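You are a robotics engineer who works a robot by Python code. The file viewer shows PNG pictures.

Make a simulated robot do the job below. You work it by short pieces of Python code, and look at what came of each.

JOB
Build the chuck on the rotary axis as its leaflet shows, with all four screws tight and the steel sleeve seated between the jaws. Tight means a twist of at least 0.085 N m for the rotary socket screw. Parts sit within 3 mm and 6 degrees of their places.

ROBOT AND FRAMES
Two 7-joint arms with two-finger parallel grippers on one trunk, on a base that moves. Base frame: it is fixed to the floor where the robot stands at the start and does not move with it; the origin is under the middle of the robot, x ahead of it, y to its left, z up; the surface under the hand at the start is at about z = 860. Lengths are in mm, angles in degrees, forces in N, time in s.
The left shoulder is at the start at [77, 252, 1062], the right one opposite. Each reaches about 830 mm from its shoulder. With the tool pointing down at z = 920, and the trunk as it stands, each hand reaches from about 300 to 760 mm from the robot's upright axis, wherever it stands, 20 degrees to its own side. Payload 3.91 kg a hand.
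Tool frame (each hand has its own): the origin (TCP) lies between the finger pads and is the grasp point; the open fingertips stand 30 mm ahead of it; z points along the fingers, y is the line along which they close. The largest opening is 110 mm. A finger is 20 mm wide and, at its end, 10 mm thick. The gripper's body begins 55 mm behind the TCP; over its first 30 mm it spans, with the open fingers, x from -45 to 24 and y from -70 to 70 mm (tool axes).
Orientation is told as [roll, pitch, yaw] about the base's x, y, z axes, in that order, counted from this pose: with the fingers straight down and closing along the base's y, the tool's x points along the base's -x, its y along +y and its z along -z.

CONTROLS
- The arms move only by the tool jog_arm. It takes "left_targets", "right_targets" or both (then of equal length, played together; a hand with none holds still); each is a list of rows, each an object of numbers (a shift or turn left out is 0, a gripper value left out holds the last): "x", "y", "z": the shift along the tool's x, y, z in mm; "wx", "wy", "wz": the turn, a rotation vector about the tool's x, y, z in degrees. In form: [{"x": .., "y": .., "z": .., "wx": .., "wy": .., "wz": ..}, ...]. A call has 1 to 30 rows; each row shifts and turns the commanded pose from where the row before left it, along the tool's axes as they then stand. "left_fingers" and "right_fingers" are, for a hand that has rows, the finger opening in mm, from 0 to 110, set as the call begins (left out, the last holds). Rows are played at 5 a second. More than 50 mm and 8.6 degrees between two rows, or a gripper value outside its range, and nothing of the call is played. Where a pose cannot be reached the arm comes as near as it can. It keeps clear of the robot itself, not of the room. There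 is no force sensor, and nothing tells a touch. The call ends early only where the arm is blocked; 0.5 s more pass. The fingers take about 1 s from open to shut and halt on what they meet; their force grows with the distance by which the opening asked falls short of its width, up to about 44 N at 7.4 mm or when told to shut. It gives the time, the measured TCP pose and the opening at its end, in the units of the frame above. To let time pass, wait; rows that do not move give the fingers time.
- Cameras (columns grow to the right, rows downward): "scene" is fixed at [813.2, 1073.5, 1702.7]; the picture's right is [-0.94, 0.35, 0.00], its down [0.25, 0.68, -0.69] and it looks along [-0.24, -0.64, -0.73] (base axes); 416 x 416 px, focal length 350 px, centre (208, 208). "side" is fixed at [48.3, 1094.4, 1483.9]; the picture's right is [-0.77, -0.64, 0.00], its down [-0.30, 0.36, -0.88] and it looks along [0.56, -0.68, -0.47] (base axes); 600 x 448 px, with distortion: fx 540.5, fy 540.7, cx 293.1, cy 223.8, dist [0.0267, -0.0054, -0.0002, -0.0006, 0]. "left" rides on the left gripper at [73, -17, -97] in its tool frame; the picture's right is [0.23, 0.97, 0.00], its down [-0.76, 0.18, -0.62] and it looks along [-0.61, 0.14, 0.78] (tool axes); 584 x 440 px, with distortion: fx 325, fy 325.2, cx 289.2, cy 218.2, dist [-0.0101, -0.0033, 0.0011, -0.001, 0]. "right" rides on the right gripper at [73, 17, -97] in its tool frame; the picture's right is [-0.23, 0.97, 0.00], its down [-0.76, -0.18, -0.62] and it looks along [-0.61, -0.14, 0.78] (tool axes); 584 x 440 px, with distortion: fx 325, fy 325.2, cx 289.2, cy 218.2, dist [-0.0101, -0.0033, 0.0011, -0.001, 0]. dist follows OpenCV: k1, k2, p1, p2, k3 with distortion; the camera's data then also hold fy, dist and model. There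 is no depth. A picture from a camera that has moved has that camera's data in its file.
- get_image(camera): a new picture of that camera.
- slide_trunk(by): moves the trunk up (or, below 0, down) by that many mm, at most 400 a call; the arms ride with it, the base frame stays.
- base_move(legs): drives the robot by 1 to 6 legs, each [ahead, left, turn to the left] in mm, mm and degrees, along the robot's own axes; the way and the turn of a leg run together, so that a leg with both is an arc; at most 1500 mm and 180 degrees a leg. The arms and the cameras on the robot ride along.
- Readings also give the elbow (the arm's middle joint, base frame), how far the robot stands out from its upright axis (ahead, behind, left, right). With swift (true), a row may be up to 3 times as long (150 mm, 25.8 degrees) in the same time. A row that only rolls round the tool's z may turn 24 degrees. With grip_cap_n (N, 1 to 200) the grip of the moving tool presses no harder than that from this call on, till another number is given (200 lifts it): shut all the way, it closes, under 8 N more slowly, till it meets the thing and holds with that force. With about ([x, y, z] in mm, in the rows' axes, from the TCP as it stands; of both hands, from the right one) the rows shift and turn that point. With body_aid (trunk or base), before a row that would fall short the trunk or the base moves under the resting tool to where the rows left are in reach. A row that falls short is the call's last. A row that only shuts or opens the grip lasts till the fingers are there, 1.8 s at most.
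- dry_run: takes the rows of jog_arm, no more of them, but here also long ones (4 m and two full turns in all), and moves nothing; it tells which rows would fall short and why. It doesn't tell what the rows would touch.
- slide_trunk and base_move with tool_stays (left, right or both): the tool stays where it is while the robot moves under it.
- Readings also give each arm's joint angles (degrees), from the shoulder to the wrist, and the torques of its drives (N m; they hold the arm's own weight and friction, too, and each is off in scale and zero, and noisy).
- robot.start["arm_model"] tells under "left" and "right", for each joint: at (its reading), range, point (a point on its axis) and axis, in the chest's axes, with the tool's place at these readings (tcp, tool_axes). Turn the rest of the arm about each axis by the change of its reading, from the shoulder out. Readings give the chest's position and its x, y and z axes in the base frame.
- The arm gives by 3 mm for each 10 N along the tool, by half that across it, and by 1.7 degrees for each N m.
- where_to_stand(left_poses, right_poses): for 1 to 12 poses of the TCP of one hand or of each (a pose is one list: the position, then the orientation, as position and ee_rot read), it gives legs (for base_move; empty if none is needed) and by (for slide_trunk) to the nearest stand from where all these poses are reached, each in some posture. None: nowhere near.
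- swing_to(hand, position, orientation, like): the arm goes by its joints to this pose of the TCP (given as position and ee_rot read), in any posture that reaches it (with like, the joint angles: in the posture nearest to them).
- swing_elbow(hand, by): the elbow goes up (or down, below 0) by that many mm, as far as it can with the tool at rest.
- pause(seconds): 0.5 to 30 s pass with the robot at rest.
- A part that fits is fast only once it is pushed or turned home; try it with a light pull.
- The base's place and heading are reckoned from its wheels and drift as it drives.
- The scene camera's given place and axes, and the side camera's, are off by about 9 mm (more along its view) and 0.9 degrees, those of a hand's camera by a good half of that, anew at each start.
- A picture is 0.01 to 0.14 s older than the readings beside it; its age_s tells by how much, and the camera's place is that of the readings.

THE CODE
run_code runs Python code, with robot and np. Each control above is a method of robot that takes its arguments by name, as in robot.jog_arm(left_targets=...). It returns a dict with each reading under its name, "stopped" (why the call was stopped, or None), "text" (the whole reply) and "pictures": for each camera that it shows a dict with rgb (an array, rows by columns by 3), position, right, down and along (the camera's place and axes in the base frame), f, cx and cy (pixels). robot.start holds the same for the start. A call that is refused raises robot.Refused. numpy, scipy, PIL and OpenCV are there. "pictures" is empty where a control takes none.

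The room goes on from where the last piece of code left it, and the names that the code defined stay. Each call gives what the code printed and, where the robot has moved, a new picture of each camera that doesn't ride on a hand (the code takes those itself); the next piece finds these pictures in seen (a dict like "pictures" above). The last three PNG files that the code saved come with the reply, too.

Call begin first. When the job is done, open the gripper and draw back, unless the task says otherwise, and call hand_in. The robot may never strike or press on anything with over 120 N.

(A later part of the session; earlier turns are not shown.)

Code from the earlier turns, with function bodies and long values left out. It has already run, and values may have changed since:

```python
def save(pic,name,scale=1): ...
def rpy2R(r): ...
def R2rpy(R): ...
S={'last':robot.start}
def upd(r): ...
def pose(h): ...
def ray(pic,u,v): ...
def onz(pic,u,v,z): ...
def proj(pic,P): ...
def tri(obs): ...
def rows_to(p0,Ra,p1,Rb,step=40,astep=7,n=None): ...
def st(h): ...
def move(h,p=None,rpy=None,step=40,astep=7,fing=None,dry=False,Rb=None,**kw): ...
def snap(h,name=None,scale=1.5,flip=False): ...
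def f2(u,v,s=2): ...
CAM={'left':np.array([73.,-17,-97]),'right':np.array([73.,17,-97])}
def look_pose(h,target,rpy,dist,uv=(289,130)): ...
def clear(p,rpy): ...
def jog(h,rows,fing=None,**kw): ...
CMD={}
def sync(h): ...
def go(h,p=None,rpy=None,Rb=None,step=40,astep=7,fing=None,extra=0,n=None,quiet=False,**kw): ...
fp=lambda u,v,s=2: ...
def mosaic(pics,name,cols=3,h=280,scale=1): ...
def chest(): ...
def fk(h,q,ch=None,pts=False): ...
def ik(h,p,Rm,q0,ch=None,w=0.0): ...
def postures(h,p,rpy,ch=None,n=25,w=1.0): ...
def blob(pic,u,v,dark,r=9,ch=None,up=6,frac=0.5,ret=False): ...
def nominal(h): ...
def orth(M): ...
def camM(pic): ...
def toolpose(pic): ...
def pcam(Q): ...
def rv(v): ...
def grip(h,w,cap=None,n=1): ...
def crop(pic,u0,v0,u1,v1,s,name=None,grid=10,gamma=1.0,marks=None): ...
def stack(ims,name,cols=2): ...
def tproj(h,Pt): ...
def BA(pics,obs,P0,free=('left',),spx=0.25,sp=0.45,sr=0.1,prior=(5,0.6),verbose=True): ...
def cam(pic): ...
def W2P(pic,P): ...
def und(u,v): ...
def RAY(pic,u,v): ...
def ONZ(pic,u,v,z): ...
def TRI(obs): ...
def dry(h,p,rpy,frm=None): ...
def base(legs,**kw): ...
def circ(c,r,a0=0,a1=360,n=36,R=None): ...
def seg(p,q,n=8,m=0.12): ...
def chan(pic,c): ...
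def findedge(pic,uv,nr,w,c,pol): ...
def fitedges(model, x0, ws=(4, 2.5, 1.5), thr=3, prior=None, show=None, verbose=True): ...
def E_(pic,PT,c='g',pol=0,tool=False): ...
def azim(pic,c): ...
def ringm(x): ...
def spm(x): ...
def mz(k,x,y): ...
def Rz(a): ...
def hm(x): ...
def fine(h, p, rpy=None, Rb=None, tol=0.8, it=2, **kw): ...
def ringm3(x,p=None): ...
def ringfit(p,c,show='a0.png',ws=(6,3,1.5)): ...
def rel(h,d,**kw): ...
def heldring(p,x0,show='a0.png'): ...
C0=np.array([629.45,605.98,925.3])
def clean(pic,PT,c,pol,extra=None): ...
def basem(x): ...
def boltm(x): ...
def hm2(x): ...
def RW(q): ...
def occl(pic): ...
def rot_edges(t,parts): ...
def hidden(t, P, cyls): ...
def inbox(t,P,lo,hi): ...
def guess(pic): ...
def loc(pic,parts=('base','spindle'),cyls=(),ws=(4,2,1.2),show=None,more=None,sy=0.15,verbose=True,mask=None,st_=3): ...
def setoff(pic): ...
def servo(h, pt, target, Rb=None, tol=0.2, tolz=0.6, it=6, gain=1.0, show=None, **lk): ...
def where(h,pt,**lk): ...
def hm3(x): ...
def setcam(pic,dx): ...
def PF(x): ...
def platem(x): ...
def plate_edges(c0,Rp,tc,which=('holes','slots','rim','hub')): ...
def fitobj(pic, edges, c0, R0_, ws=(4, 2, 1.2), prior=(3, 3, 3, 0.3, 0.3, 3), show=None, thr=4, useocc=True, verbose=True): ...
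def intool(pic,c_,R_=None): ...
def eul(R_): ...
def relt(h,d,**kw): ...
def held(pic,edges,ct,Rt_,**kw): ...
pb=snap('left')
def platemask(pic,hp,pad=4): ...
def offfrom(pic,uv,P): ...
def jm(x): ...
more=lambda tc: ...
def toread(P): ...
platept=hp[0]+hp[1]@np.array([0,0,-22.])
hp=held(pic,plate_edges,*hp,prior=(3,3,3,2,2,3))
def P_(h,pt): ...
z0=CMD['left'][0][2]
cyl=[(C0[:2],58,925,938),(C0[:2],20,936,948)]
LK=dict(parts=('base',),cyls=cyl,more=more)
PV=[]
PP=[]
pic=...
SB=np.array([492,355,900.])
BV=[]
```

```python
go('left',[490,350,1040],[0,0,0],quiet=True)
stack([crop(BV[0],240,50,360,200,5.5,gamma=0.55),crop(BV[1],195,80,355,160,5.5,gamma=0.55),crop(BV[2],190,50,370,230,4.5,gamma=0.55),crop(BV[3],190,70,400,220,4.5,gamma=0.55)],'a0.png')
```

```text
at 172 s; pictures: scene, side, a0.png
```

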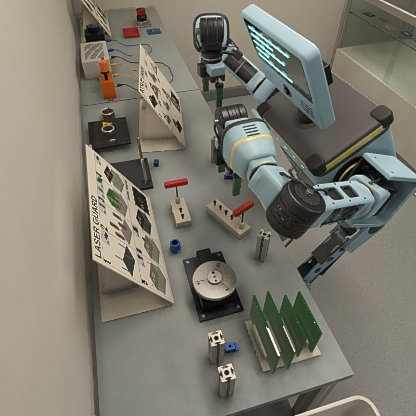

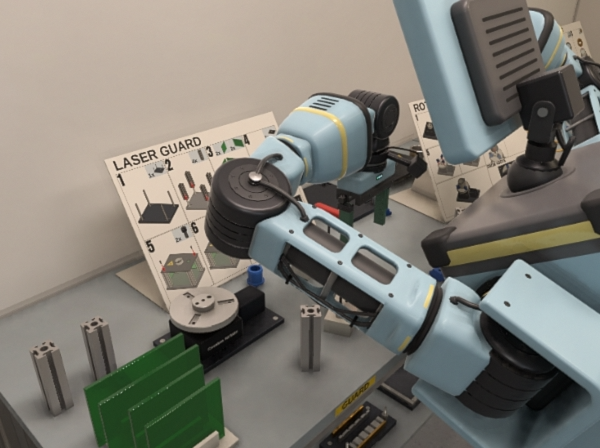

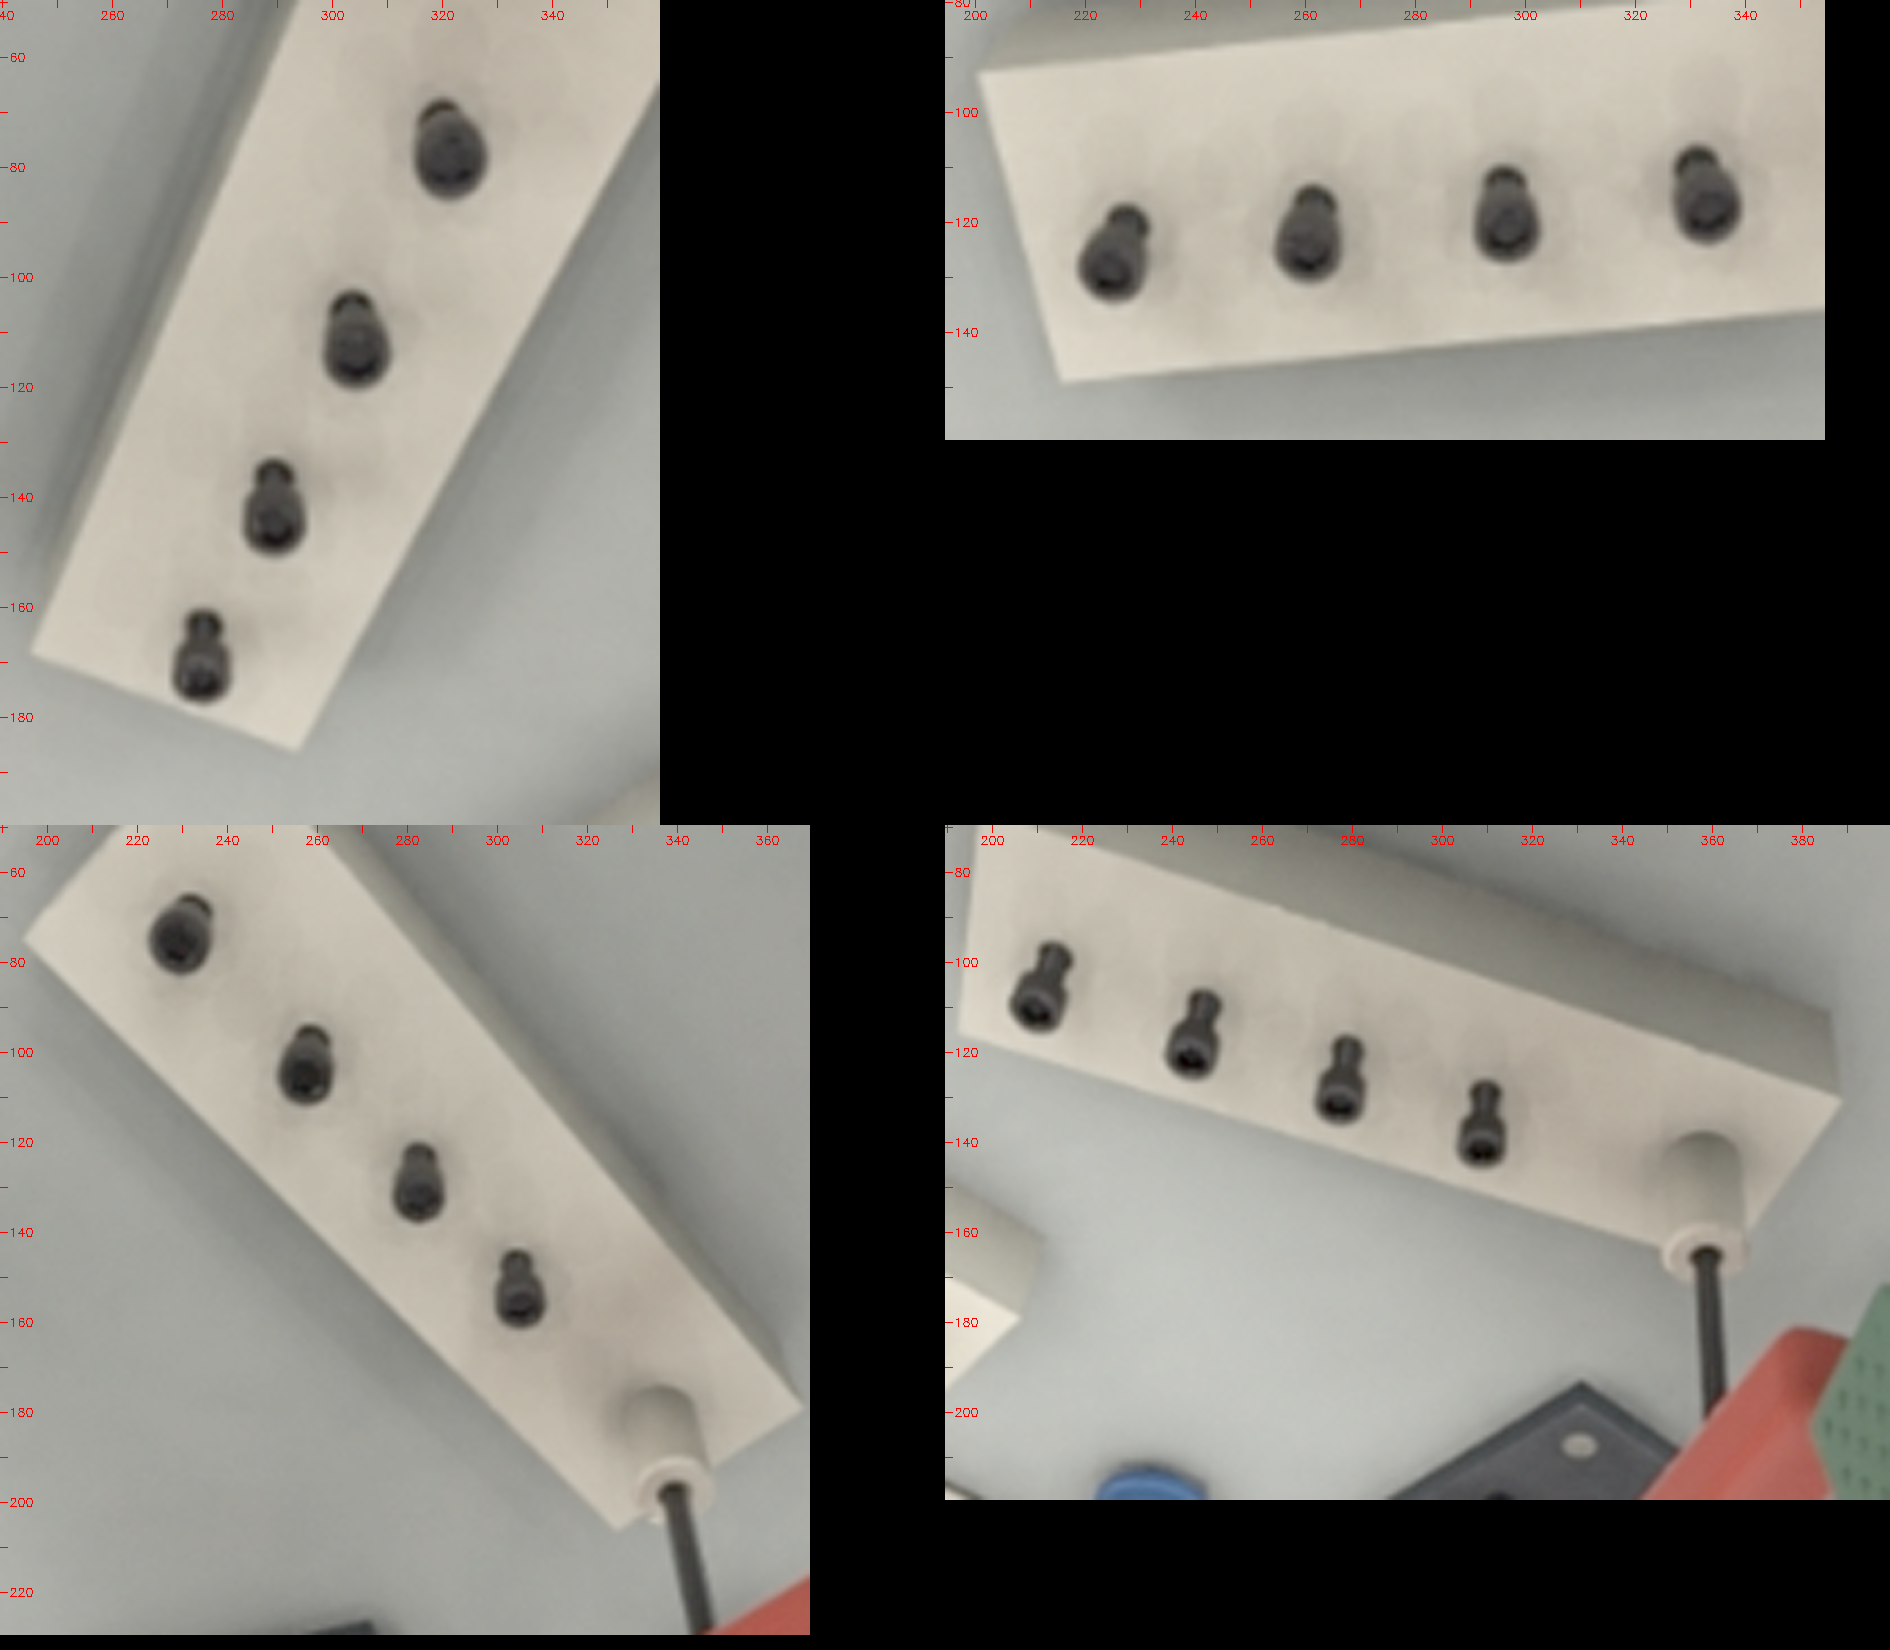

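```python
man3={0:dict(K0=(245,168.5),K1=(293.7,186.3),s0=(276.3,172.5),s1=(289.5,145.2),s2=(304.6,114.2),s3=(321.7,79.2)),
1:dict(K0=(200.3,92.8),K1=(215.6,149.3),s0=(224.8,128.6),s1=(260.5,125),s2=(296.7,121.2),s3=(333,117.8),K2=(1400/1.4-584,99/1.4)),
2:dict(K1=(194.5,75),K2=(368.3,179),K3=(326.8,206.3),K0=(337/1.4,427/1.4-280),s0=(229.3,75.8),s1=(257.2,105.7),s2=(282.5,132.2),s3=(305.3,156.3),T=(339.3,198.3)),
3:dict(K1=(192.6,115.8),K2=(389,130.8),s0=(210.2,110.5),s1=(244.5,121.2),s2=(277.2,131.3),s3=(308.7,141.3),T=(358.6,165.3))}
ob3=[(i,k,*q) for i,dd in man3.items() for k,q in dd.items() if k!='K3']
Pb={k:TRI([(BV[i],u,v) for i,kk,u,v in ob3 if kk==k])[0] for k in set(o[1] for o in ob3)}
_,db,Pb=BA(BV,ob3,dict(sorted(Pb.items())),free=(),spx=0.4)
for p,dx in zip(BV,db): setcam(p,dx)
print(ONZ(BV[2],326.8,206.3,Pb['K1'][2]))
byaw=np.degrees(np.arctan2(*(Pb['s3']-Pb['s0'])[1::-1]));print(byaw)
for k in Pb: print(k,Rz(-byaw)@(Pb[k]-Pb['s0']))
```

```text
rms px 0.24707716216328646 pose corr rms 0.24621016718315167 0.026046883084538165 fing [0. 0.]
he [] sd []
bad [(2, 'K0', array([-0.9,  0.8]))]
K0 [499.99 288.67 888.82] [0.6  0.43 1.4 ]
K1 [545.77 304.41 888.8 ] [0.7  0.34 1.16]
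K2 [447.98 442.42 889.75] [0.45 0.83 1.45]
T [476.33 433.87 915.31] [0.59 0.92 1.34]
s0 [518.14 311.81 904.11] [0.57 0.32 1.03]
s1 [509.11 338.12 904.31] [0.54 0.32 1.02]
s2 [500.08 364.39 904.22] [0.5  0.34 1.  ]
s3 [491.04 390.56 904.62] [0.47 0.39 1.01]
[492.83 458.5  888.8 ]
108.98772674443386
K0 [-15.97  24.69 -15.29]
K1 [-15.98 -23.72 -15.31]
K2 [146.33  23.85 -14.36]
T [129.02  -0.18  11.2 ]
s0 [0. 0. 0.]
s1 [27.82 -0.02  0.2 ]
s2 [55.6  -0.02  0.11]
s3 [83.29 -0.    0.51]
at 172 s; pictures: none, as the robot has not moved
```

```python
go('left',[516,312,1030],[0,0,-71],quiet=True,fing=30)
go('left',[518,312,955],[0,0,-71],step=20,extra=1)
BV.append(snap('left','a1.png',1.5));db=np.vstack([db,np.zeros(6)])
def cylsil(c,r,z0,z1,tc,n=5,ax=np.array([0,0,1.])):
    # the two side silhouettes of a cylinder; normals point outward
    c=np.array(c,float);v=tc-c;v=v-ax*(v@ax);D=np.linalg.norm(v);v/=D;w=np.cross(ax,v);s=r/D;k=np.sqrt(1-s*s)
    a_=c+r*(s*v+k*w);b_=c+r*(s*v-k*w)
    return [seg(a_+ax*z0,a_+ax*z1,n),seg(b_+ax*z1,b_+ax*z0,n)]
def blockm(x):
    out=[];Rb=Rz(x[3]);o=np.array(x[:3])
    C=[o+Rb@np.array(q) for q in [(x[4],-x[6],0),(x[4],x[6],0),(x[5],x[6],0),(x[5],-x[6],0)]]
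    for i,p in enumerate(BV):
        setcam(p,db[i]+x[18+6*i:24+6*i]);tc=TC0[i]
        for k in range(4): out.append(E_(p,seg(C[k],C[(k+1)%4],12,0.04),'g',-1))
        for j in range(4):
            cj=o+Rb@np.array([x[7]*j,0,0]);A=np.degrees(np.arctan2(*(tc-Pb['s%d'%j])[1::-1]))
            out.append(E_(p,circ(cj+[0,0,x[8]],x[9],A+95,A+265,8),'g',1))
            out.append(E_(p,circ(cj,x[10],A-60,A+60,5),'g',1))
    return out
for p,dx in zip(BV,db): setcam(p,dx)
TC0=[cam(p)[0] for p in BV]
x0=np.r_[518.14,311.8,889,109,146.3,-16,24.1,27.8,15.3,4.2,3,np.zeros(7),np.zeros(30)]
xk=fitedges(blockm,x0,ws=(3,2,1.2),thr=5,prior=np.r_[np.ones(18),np.tile([.45,.45,.45,.08,.08,.08],5)],show='a0.png')
```

```text
left [518.4 311.9 952.7] [-0.3, -0.1, -70.9] err [ 0.4 -0.1 -2.3] [-0.19  0.25  0.1 ] g 29.8 J [130  11 -84 103 100 -96  21] elb [ 501  620 1106]
fit [518.12 311.64 888.56 108.91 147.1  -16.09  23.87  27.81  16.29   4.68
   3.22  -0.    -0.     0.     0.    -0.     0.     0.     0.21  -0.14
  -0.05  -0.01  -0.     0.02   0.26  -0.03  -0.14  -0.04  -0.     0.
   0.1    0.17  -0.59   0.03   0.03  -0.02  -0.26  -0.1    0.39  -0.04
   0.02   0.01  -0.34   0.14   1.36  -0.35  -0.1   -0.01] n 431 med 0.07 inl 1.0
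at 176 s; pictures: scene, side, a1.png
```

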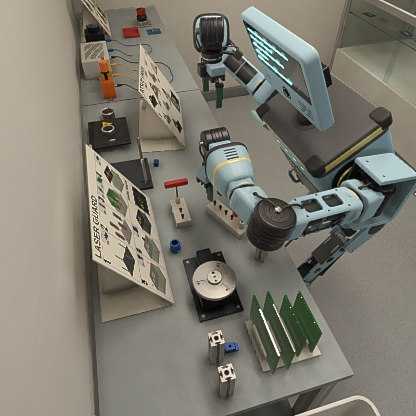

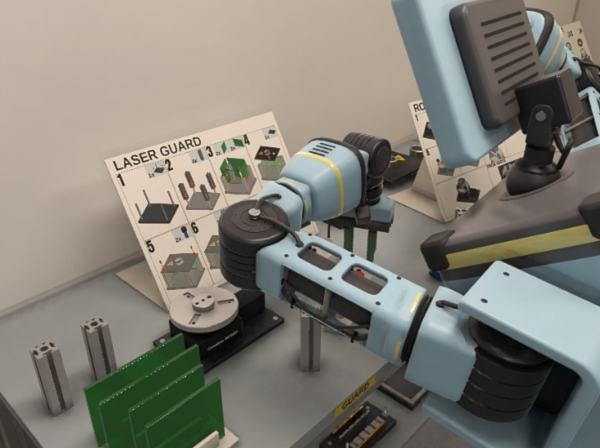

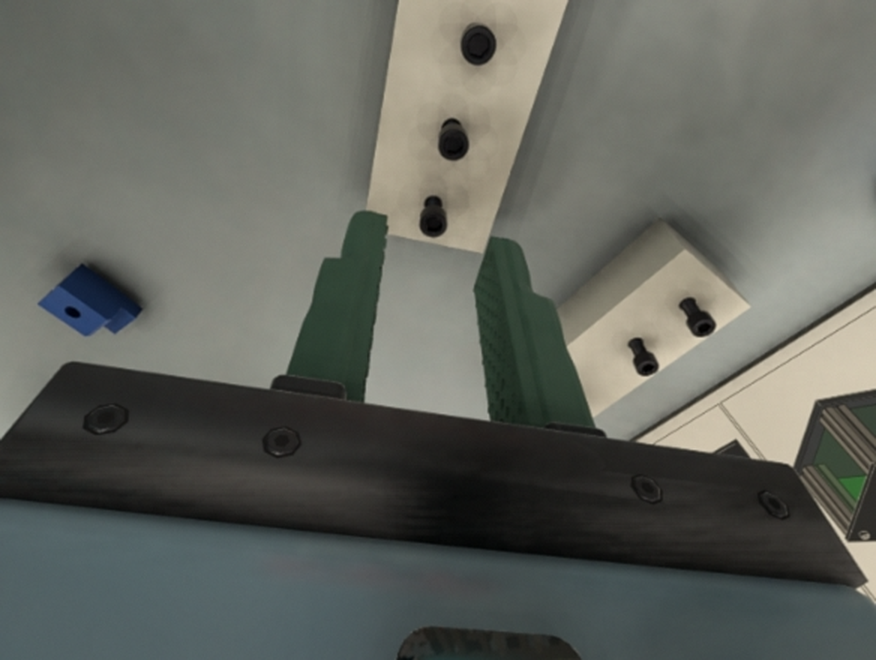

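```python
BO=xk[:3].copy();BR=Rz(xk[3])
def BW(q): return BO+BR@np.array(q,float)
p=BV[-1]
mk=np.vstack([W2P(p,circ(BW([27.81*j,0,z]),r_,n=16)[0]) for j in range(3) for z,r_ in [(16.29,4.6)]])
stack([crop(p,270,120,310,165,14,gamma=0.45,marks=mk),crop(p,282,68,322,113,14,gamma=0.45,marks=mk),crop(p,299,8,339,53,14,gamma=0.45,marks=mk),crop(BV[3],195,88,235,125,14,gamma=0.45),crop(pb,20,30,60,65,14,gamma=0.45),crop(p,445,190,485,232,14,gamma=0.45)],'a0.png',3)
```

```text
at 176 s; pictures: a0.png
```

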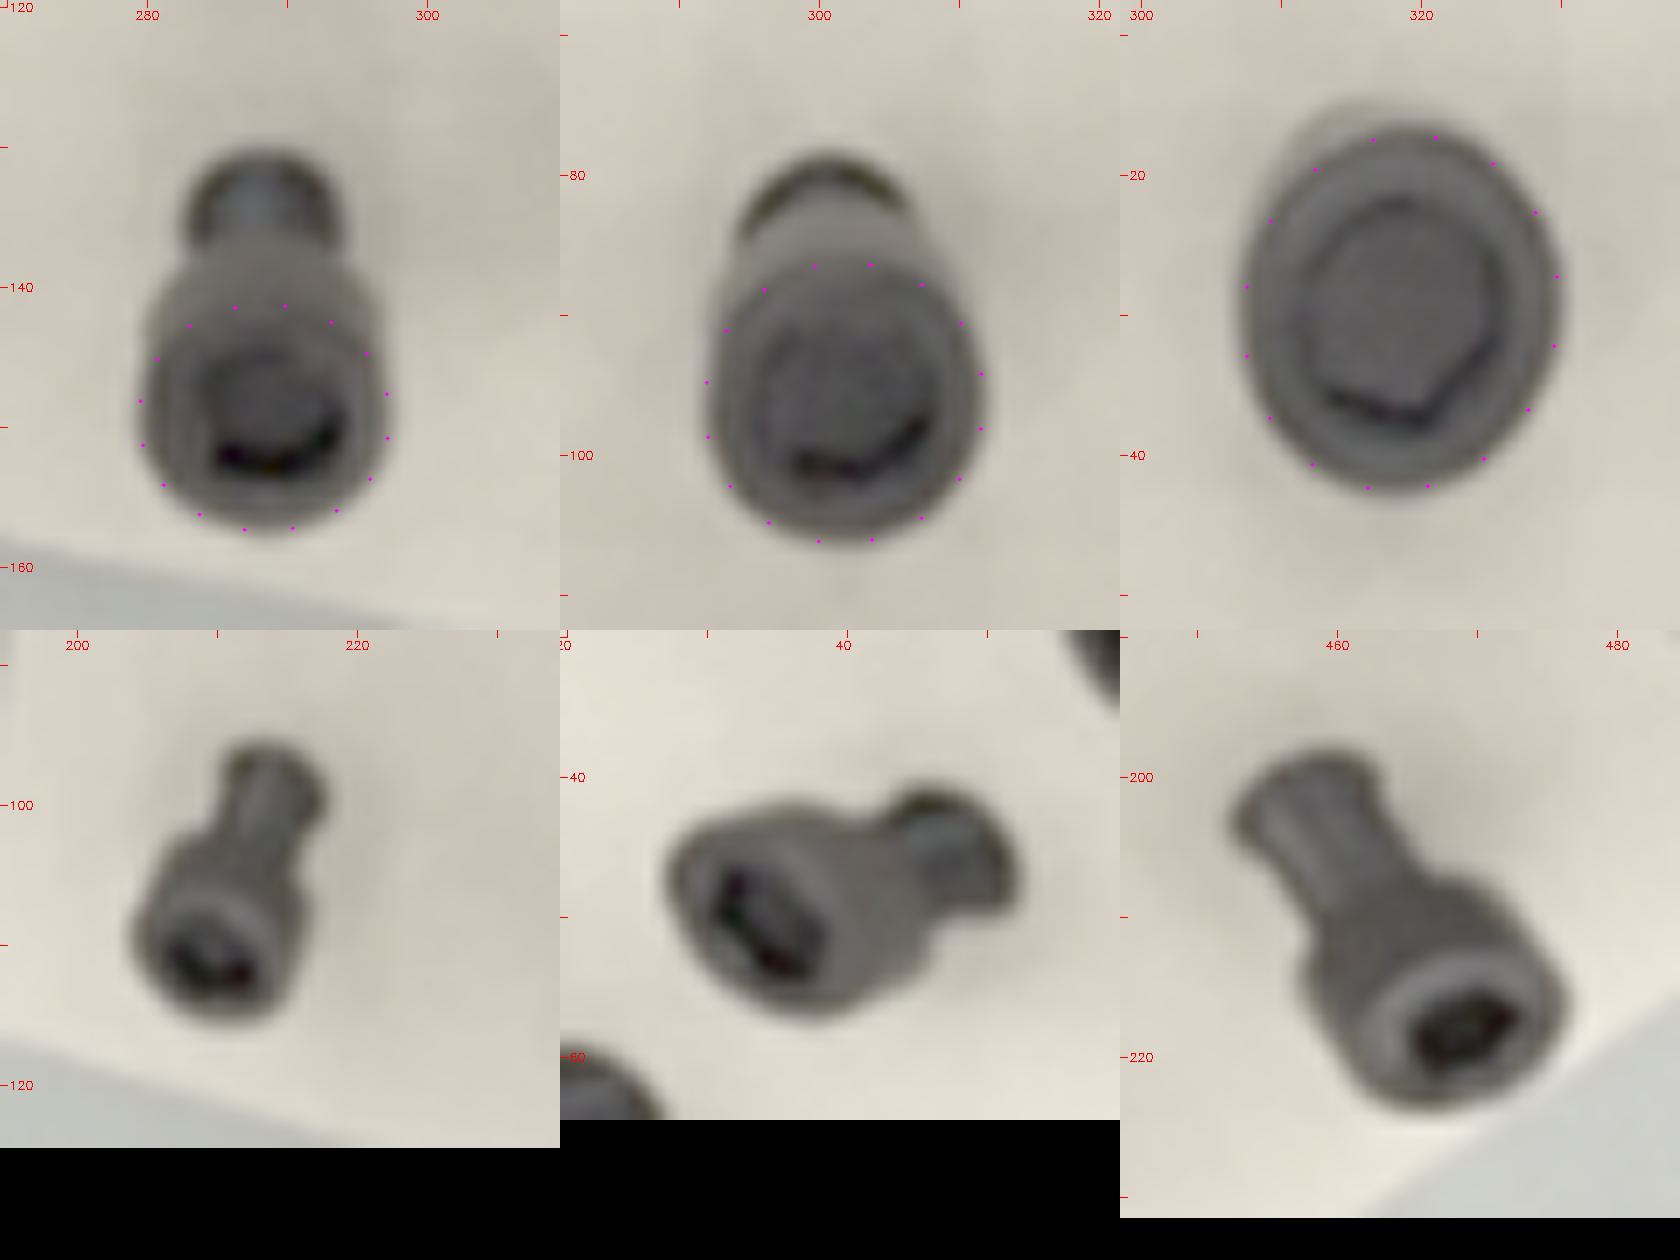

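```python
HT=16.29
SCREWS={0,1,2,3}
def block_edges(c0,Rb,tc):
    F=lambda q:c0+Rb@np.array(q,float)
    C=[F(q) for q in [(147.1,-23.87,0),(147.1,23.87,0),(-16.09,23.87,0),(-16.09,-23.87,0)]]
    L=[(seg(C[k],C[(k+1)%4],20 if k%2 else 10,0.03),'g',-1) for k in range(4)]
    l=Rb.T@(tc-c0)
    for j in range(4):
        A=np.degrees(np.arctan2(l[1],l[0]-27.81*j))
        if j in SCREWS: L+=[(circ(F([27.81*j,0,HT]),4.68,A+95,A+265,8,R=Rb),'g',1)]
        else: L+=[(circ(F([27.81*j,0,0]),3.2,n=10,R=Rb),'g',1)]
    return L
BLK=[BO,BR]
def blockrel(pt,show=None,ws=(3,2,1.2),verbose=False):
    pic=snap('left');c_,R_=fitobj(pic,block_edges,BLK[0],BLK[1],prior=(2,2,2,.15,.15,.4),ws=ws,show=show,verbose=verbose)
    pic['blk']=(c_,R_)
    return pic,intool(pic,c_+R_@np.array(pt,float))
def center(h,meas,want,tol=0.35,tolz=0.5,it=6):
    # meas() gives the target in the tool frame; aim at the mean of the estimates, as single landings scatter
    est=[]
    for k in range(it):
        pic,m=meas();e=m-np.array(want,float);print('  m',m)
        if np.abs(e[:2]).max()<tol and abs(e[2])<tolz: break
        if k==it-1: break
        g=CMD[h][0]+CMD[h][1]@e
        if np.abs(e).max()>3: est=[];tgt=g
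        else: est.append(g);tgt=np.mean(est,0)
        if np.linalg.norm(tgt-CMD[h][0])<0.15: tgt=tgt+CMD[h][1]@e*0.4
        r=go(h,tgt,quiet=True,step=10)
        if r.get('bad'): break
    return pic,m
grip('left',20)
pic,m=center('left',lambda:blockrel([0,0,HT]),[0,0,34],tol=0.6,tolz=1)
pic,m=center('left',lambda:blockrel([0,0,HT],show='a0.png'),[0,0,22.7])
save(pic,'a1.png',1.5)
```

```text
m [-0.58  0.45 49.76]
  m [ 0.23 -0.09 35.05]
  m [ 0.19 -0.08 34.05]
  m [ 0.18 -0.08 34.08]
  m [ 0.39  0.29 22.16]
  m [ 0.34  0.33 23.04]
at 179 s; pictures: scene, side, a0.png, a1.png
```

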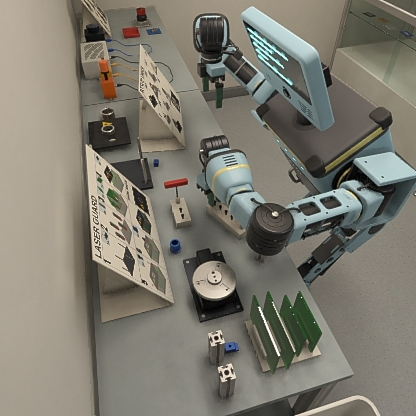

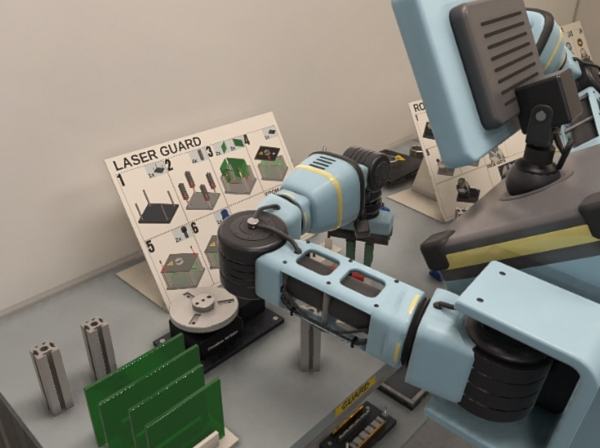

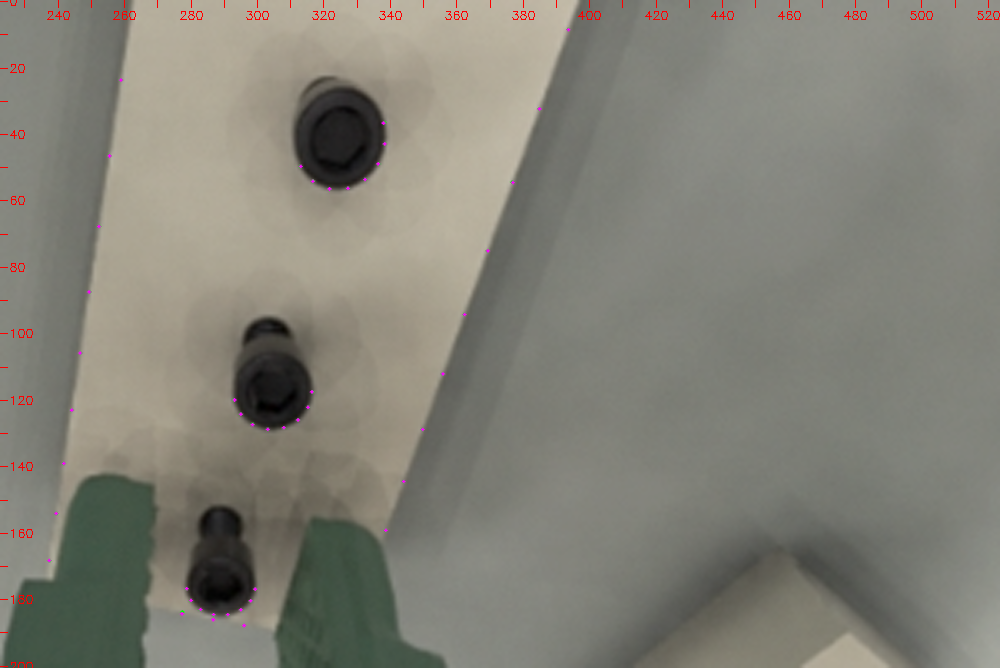

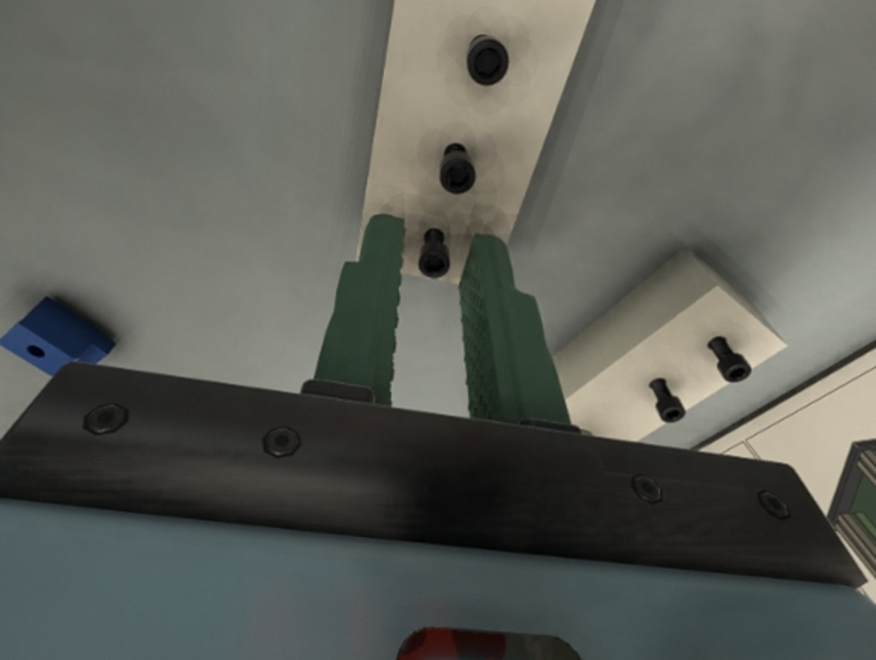

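```python
pre=pic
print(grip('left',0,cap=30))
g0,m0=blockrel([0,0,HT]);print(m0)
rel('left',[0,0,12],step=3,quiet=True);g1_,m1=blockrel([0,0,HT]);print(m1)
SCREWS.discard(0)
rel('left',[0,0,24],step=4,quiet=True);g2,m2=blockrel([0,0,HT]);print(m2,S['last']['left_grip_width'])
def smarks(L=28,x=0.35,y=0,zt=23.0,tx=0,ty=0):
    ax=np.array([tx,ty,1.]);c=np.array([x,y,zt])
    return np.vstack([tproj('left',circ(c+ax*z,r_,n=14)[0]) for z,r_ in [(0,4.68),(6.5+L,2.5)]])
stack([crop(p,262,105,316,195,8,gamma=0.5,marks=smarks()) for p in (pre,g0,g1_,g2)],'a0.png',4)
```

```text
8.9
[ 0.23  0.28 23.25]
[-0.19 -0.22 35.93]
[ 0.03  0.27 58.98] 8.9
at 183 s; pictures: scene, side, a0.png
```

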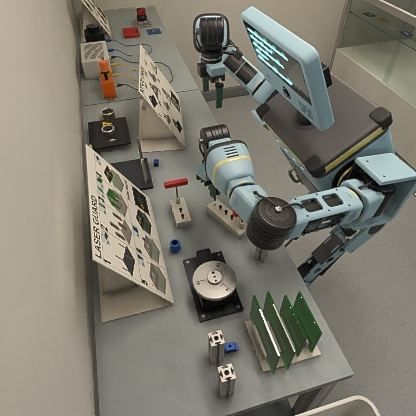

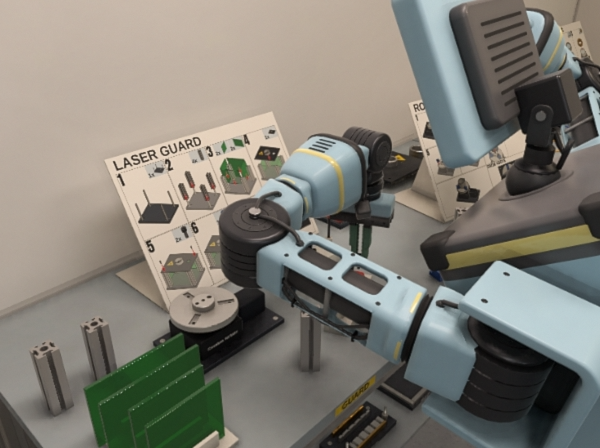

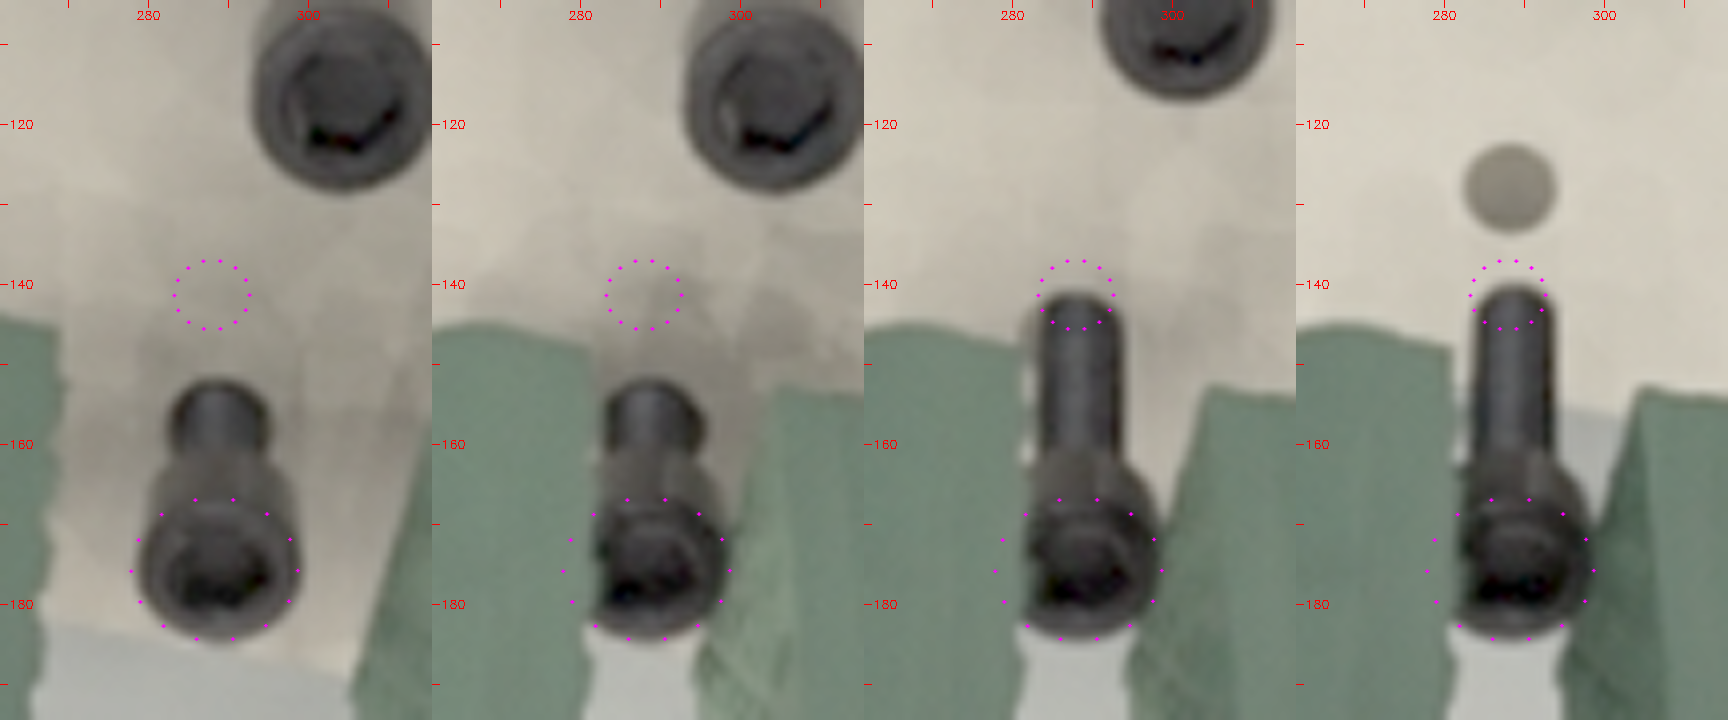

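```python
go('left',[518,312,1040],[0,0,-71],step=25,quiet=True)
LPOS=np.array([500,340,1090.])
go('left',LPOS,[0,0,0],step=25)
tg=LPOS+[0,0,-42]
for rp in ([0,-50,95],[0,-45,75],[0,-60,80]):
    p=look_pose('right',tg,rp,225,(289,95));Rm=rpy2R(rp)
    q,e=ik('right',p,Rm,np.array(S['last']['right_joint angles']),w=1);P=fk('right',q,pts=True)[2]
    print(rp,p,'cam',p+Rm@CAM['right'],'tip',p+Rm@np.array([0,0,30]),np.round(q),round(e,1),'elbow',P[3],'wrist',P[5])
    dry('right',[p],[rp])
st('right')
```

```text
left [ 502.   341.5 1090.9] [-0.3, 0.1, 0.4] err [2.  1.5 0.9] [-0.3  0.1  0.4] g 8.9 J [150  15 -84  99 119 -98  88] elb [ 460  642 1216]
[0, -50, 95] [ 509.26  254.18 1127.16] cam [ 502.89  131.93 1133.59] tip [ 507.26  277.08 1107.87] [117.  41. -48. 115. 118. -78. -14.] 0.0 elbow [ 444.06 -121.46 1059.5 ] wrist [ 521.88  109.18 1249.26]
every row is in reach
[0, -45, 75] [ 481.22  263.17 1134.38] cam [ 433.69  151.46 1151.35] tip [ 486.71  283.66 1113.16] [128.  43. -53. 126. 107. -76.  16.] 0.0 elbow [ 434.98 -128.51 1105.81] wrist [ 446.37  133.4  1268.69]
every row is in reach
[0, -60, 80] [ 484.57  242.47 1110.97] cam [ 446.91  126.74 1096.25] tip [ 489.08  268.05 1095.97] [115.  55. -50. 132. 110. -58.   2.] 0.0 elbow [ 388.54 -179.81 1054.3 ] wrist [ 455.93   80.43 1205.93]
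every row is in reach
right [428.3, 51.0, 1150.8] [0.2, 0.1, 0.3] grip 109.7 J [163.5, 60.2, -82.2, 118.9, 132.6, -115.1, 70.2] t 187.2
at 187 s; pictures: scene, side
```

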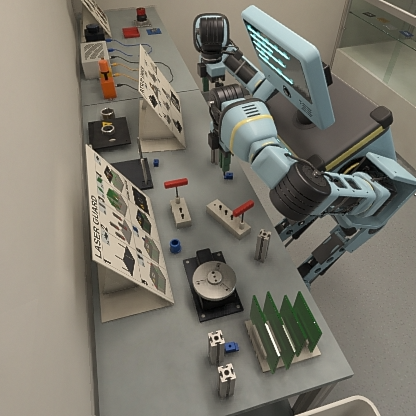

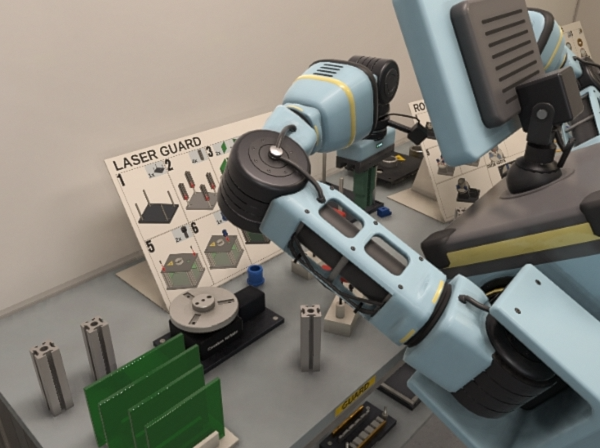

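```python
RHOME=(CMD['right'][0].copy(),CMD['right'][1].copy())
rp=[0,-50,95];p=look_pose('right',tg,rp,265,(289,95));print(p)
go('right',[470,120,1150],[0,-20,45])
go('right',p,rp,extra=1)
sv=snap('right','a1.png',1.5,flip=True)
tl,Rl=pose('left')
mk=W2P(sv,[tl+Rl@np.array(q) for q in [(10,-14.5,30),(-10,-14.5,30),(0,0,53)]]);print(mk)
u,v=mk[2].astype(int)
crop(sv,u-40,v-25,u+40,v+65,10,'a0.png',gamma=0.6,marks=mk);
```

```text
[ 509.77  217.19 1142.37]
right [ 471.3  120.7 1147.9] [0.1, -19.8, 44.9] err [ 1.3  0.7 -2.1] [-0.07  0.21 -0.07] g 109.7 J [ 151   56  -68  122  120 -100   31] elb [ 354 -181 1172]
right [ 509.   216.9 1141.5] [-0.3, -50.1, 95.1] err [-0.77 -0.29 -0.87] [ 0.12 -0.18 -0.13] g 109.7 J [126  50 -58 114 128 -74 -22] elb [ 405 -161 1100]
[[303.28 101.67]
 [275.83 107.06]
 [285.59  82.2 ]]
at 192 s; pictures: scene, side, a1.png, a0.png
```

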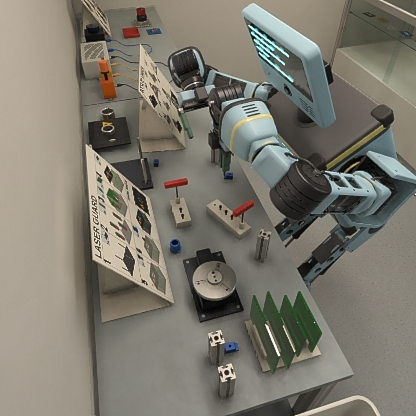

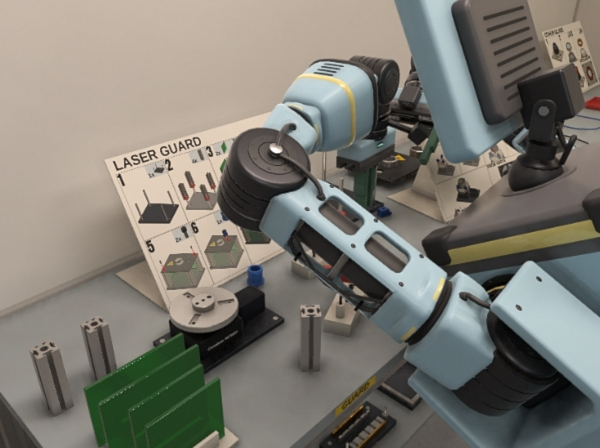

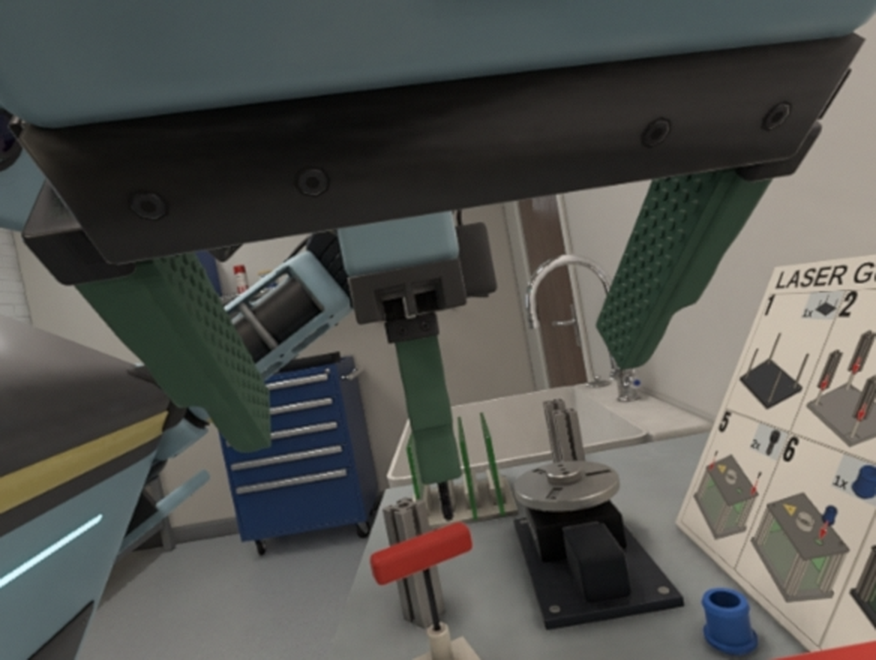

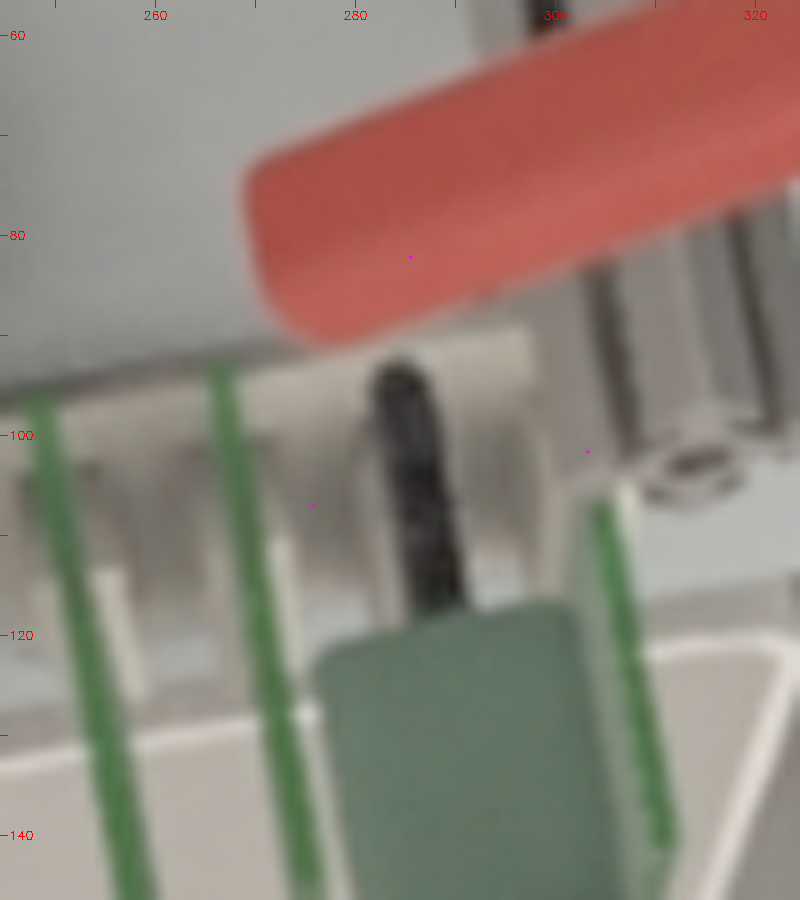

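```python
def roll(h,ang,dz=0,about=None,step=20,**kw):
    # turn about the tool's z (positive = clockwise from above), advancing dz along the tool
    n=max(1,int(np.ceil(abs(ang)/step)));p,Rm=CMD[h];rows=[]
    a_=np.zeros(3) if about is None else np.array([about[0],about[1],0.])
    Q=Rz(ang/n);s=a_-Q@a_+[0,0,dz/n]
    pure=np.abs(s).max()<1e-9
    if not pure and abs(ang/n)>8.5:
        n=int(np.ceil(abs(ang)/8.5));Q=Rz(ang/n);s=a_-Q@a_+[0,0,dz/n]
    for i in range(n):
        rows.append(dict(wz=ang/n) if pure else dict(x=float(s[0]),y=float(s[1]),z=float(s[2]),wz=ang/n));p=p+Rm@s;Rm=Rm@Q
    r=jog(h,rows,**kw)
    if r.get('bad'): sync(h)
    else: CMD[h]=(p,Rm)
    return r
go('left',[502,345,1135],[0,0,0])
sv1=snap('right');L1=pose('left')
roll('left',180);st('left')
sv2=snap('right');L2=pose('left')
ims=[]
for p_,(tl,Rl) in ((sv1,L1),(sv2,L2)):
    u,v=W2P(p_,tl+Rl@np.array([0,0,53.]))[0].astype(int)
    ims.append(crop(p_,u-35,v-10,u+35,v+85,10,gamma=0.6))
stack(ims,'a0.png')
```

```text
left [ 500.9  346.6 1134.9] [-0.2, 0.1, 0.3] err [-1.1  1.6 -0.1] [-0.2  0.1  0.3] g 8.9 J [ 153   15  -81   94  122 -103   86] elb [ 453  639 1239]
left [503.2, 345.8, 1134.4] [0.3, 0.0, -179.7] grip 8.9 J [149.9, 13.9, -76.4, 93.4, 119.3, -106.6, -92.7] t 194.7
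at 195 s; pictures: scene, side, a0.png
```

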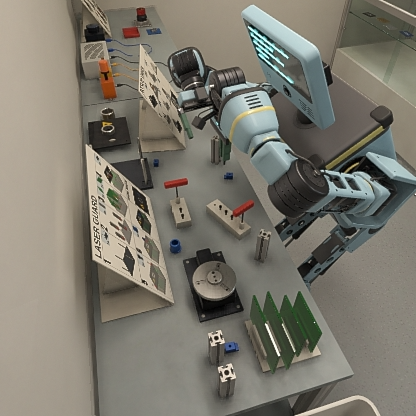

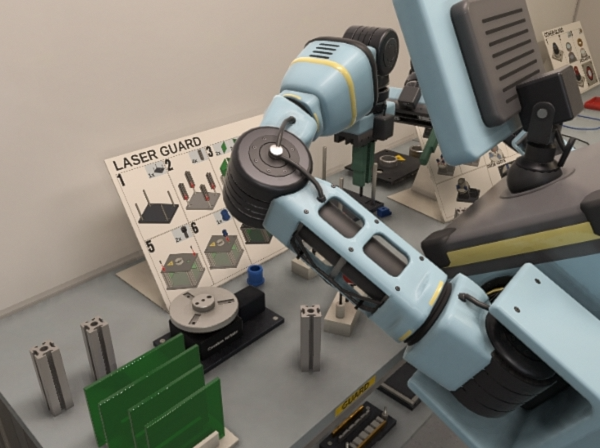

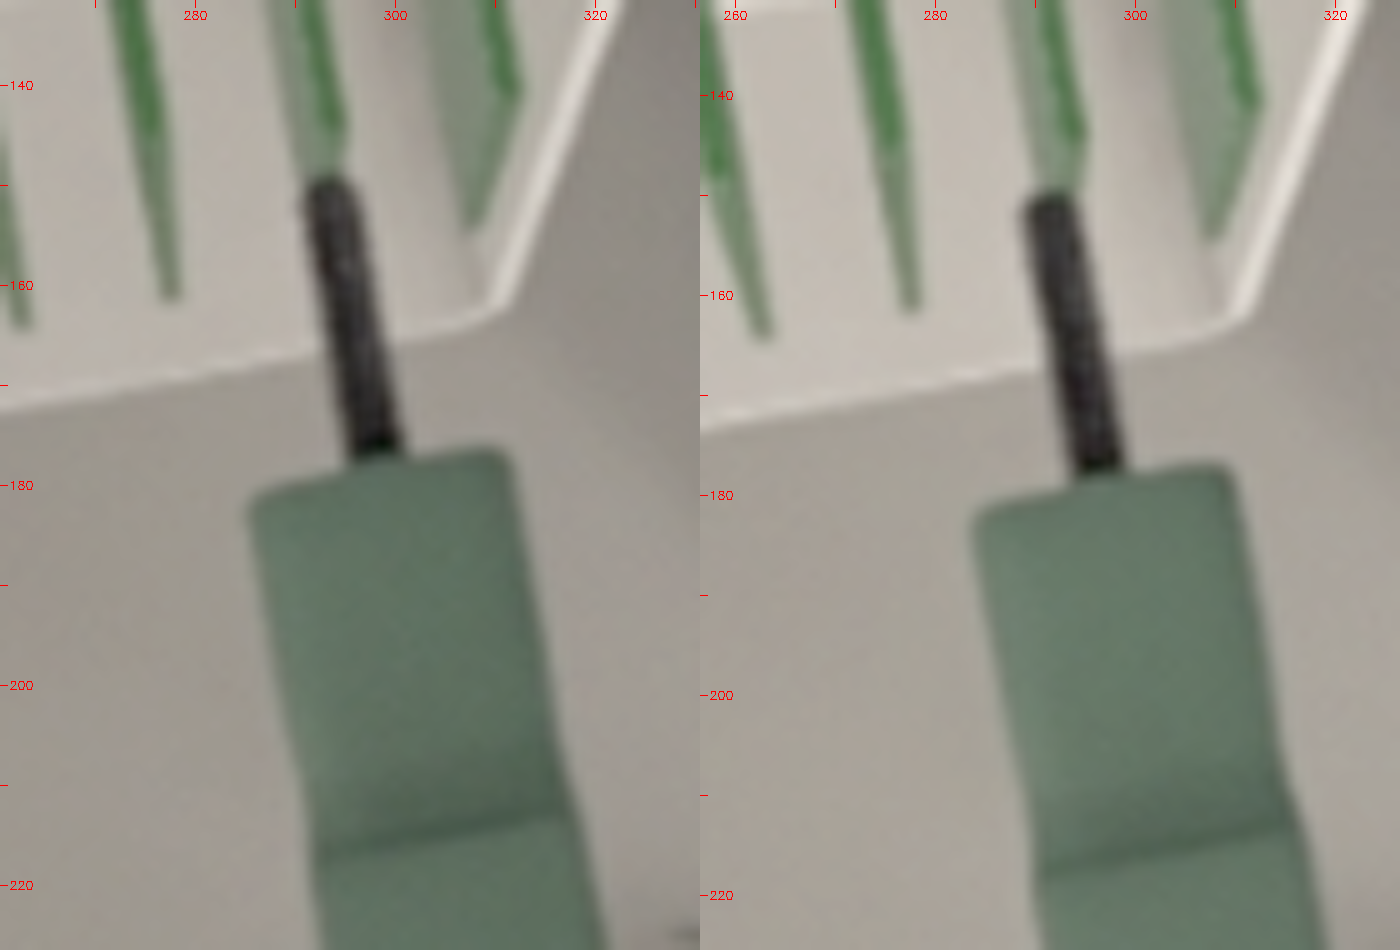

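```python
def edgeline(pic,pts,dirn,w,pol,c='g'):
    uv=np.array(pts,float);nr=np.tile(np.array(dirn,float)/np.linalg.norm(dirn),(len(uv),1))
    return findedge(pic,uv,nr,w,c,pol)[0]
for p_,(tl,Rl),du,dv in ((sv1,L1,0,0),(sv2,L2,-1.6,0.6)):
    ln=lambda a,b,n=12:np.linspace(a,b,n)+[du,dv]
    fl=edgeline(p_,ln((286,186),(290,204)),(1,-.19),2,-1);fr=edgeline(p_,ln((312.2,181),(315.6,200)),(1,-.19),2,1)
    sl=edgeline(p_,ln((291.3,153),(295,174)),(1,-.19),2,-1);sr=edgeline(p_,ln((296.8,152),(300.5,173)),(1,-.19),2,1)
    tip=edgeline(p_,ln((292.3,149),(294.3,148.6),3),(.19,1),2,-1);ft=np.vstack([edgeline(p_,ln((288,180),(293,178.8),4),(.19,1),2,-1),edgeline(p_,ln((303,177),(308,176.2),4),(.19,1),2,-1)])
    def onplane(uv,dy):
        out=[]
        for u,v in uv:
            o,d=RAY(p_,u,v);y=tl[1]+dy;out.append(Rl.T@(o+d*(y-o[1])/d[1]-tl))
        return np.array(out)
    FL,FR,SL,SR,TP_,FT=onplane(fl,-10),onplane(fr,-10),onplane(sl,0),onplane(sr,0),onplane(tip,-1.7),onplane(ft,-6)
    zt=FT[:,2].mean()
    lf=lambda A:np.polyfit(A[:,2]-zt,A[:,0],1)
    print('finger',(lf(FL)+lf(FR))/2*[57.3,1],'w',lf(FL)[1]-lf(FR)[1],'shank',(lf(SL)+lf(SR))/2*[57.3,1],'w',lf(SL)[1]-lf(SR)[1],'len',TP_[:,2].mean()-zt,zt)
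```

```text
finger [-0.42 -3.12] w -20.28614323546304 shank [-0.24 -3.04] w -4.676675191320256 len 23.224408864899644 24.8886173409961
finger [0.81 2.23] w 20.499714190904427 shank [0.68 2.17] w 4.575243038811223 len 23.308326037756203 23.582641925051732
at 195 s; pictures: none, as the robot has not moved
```

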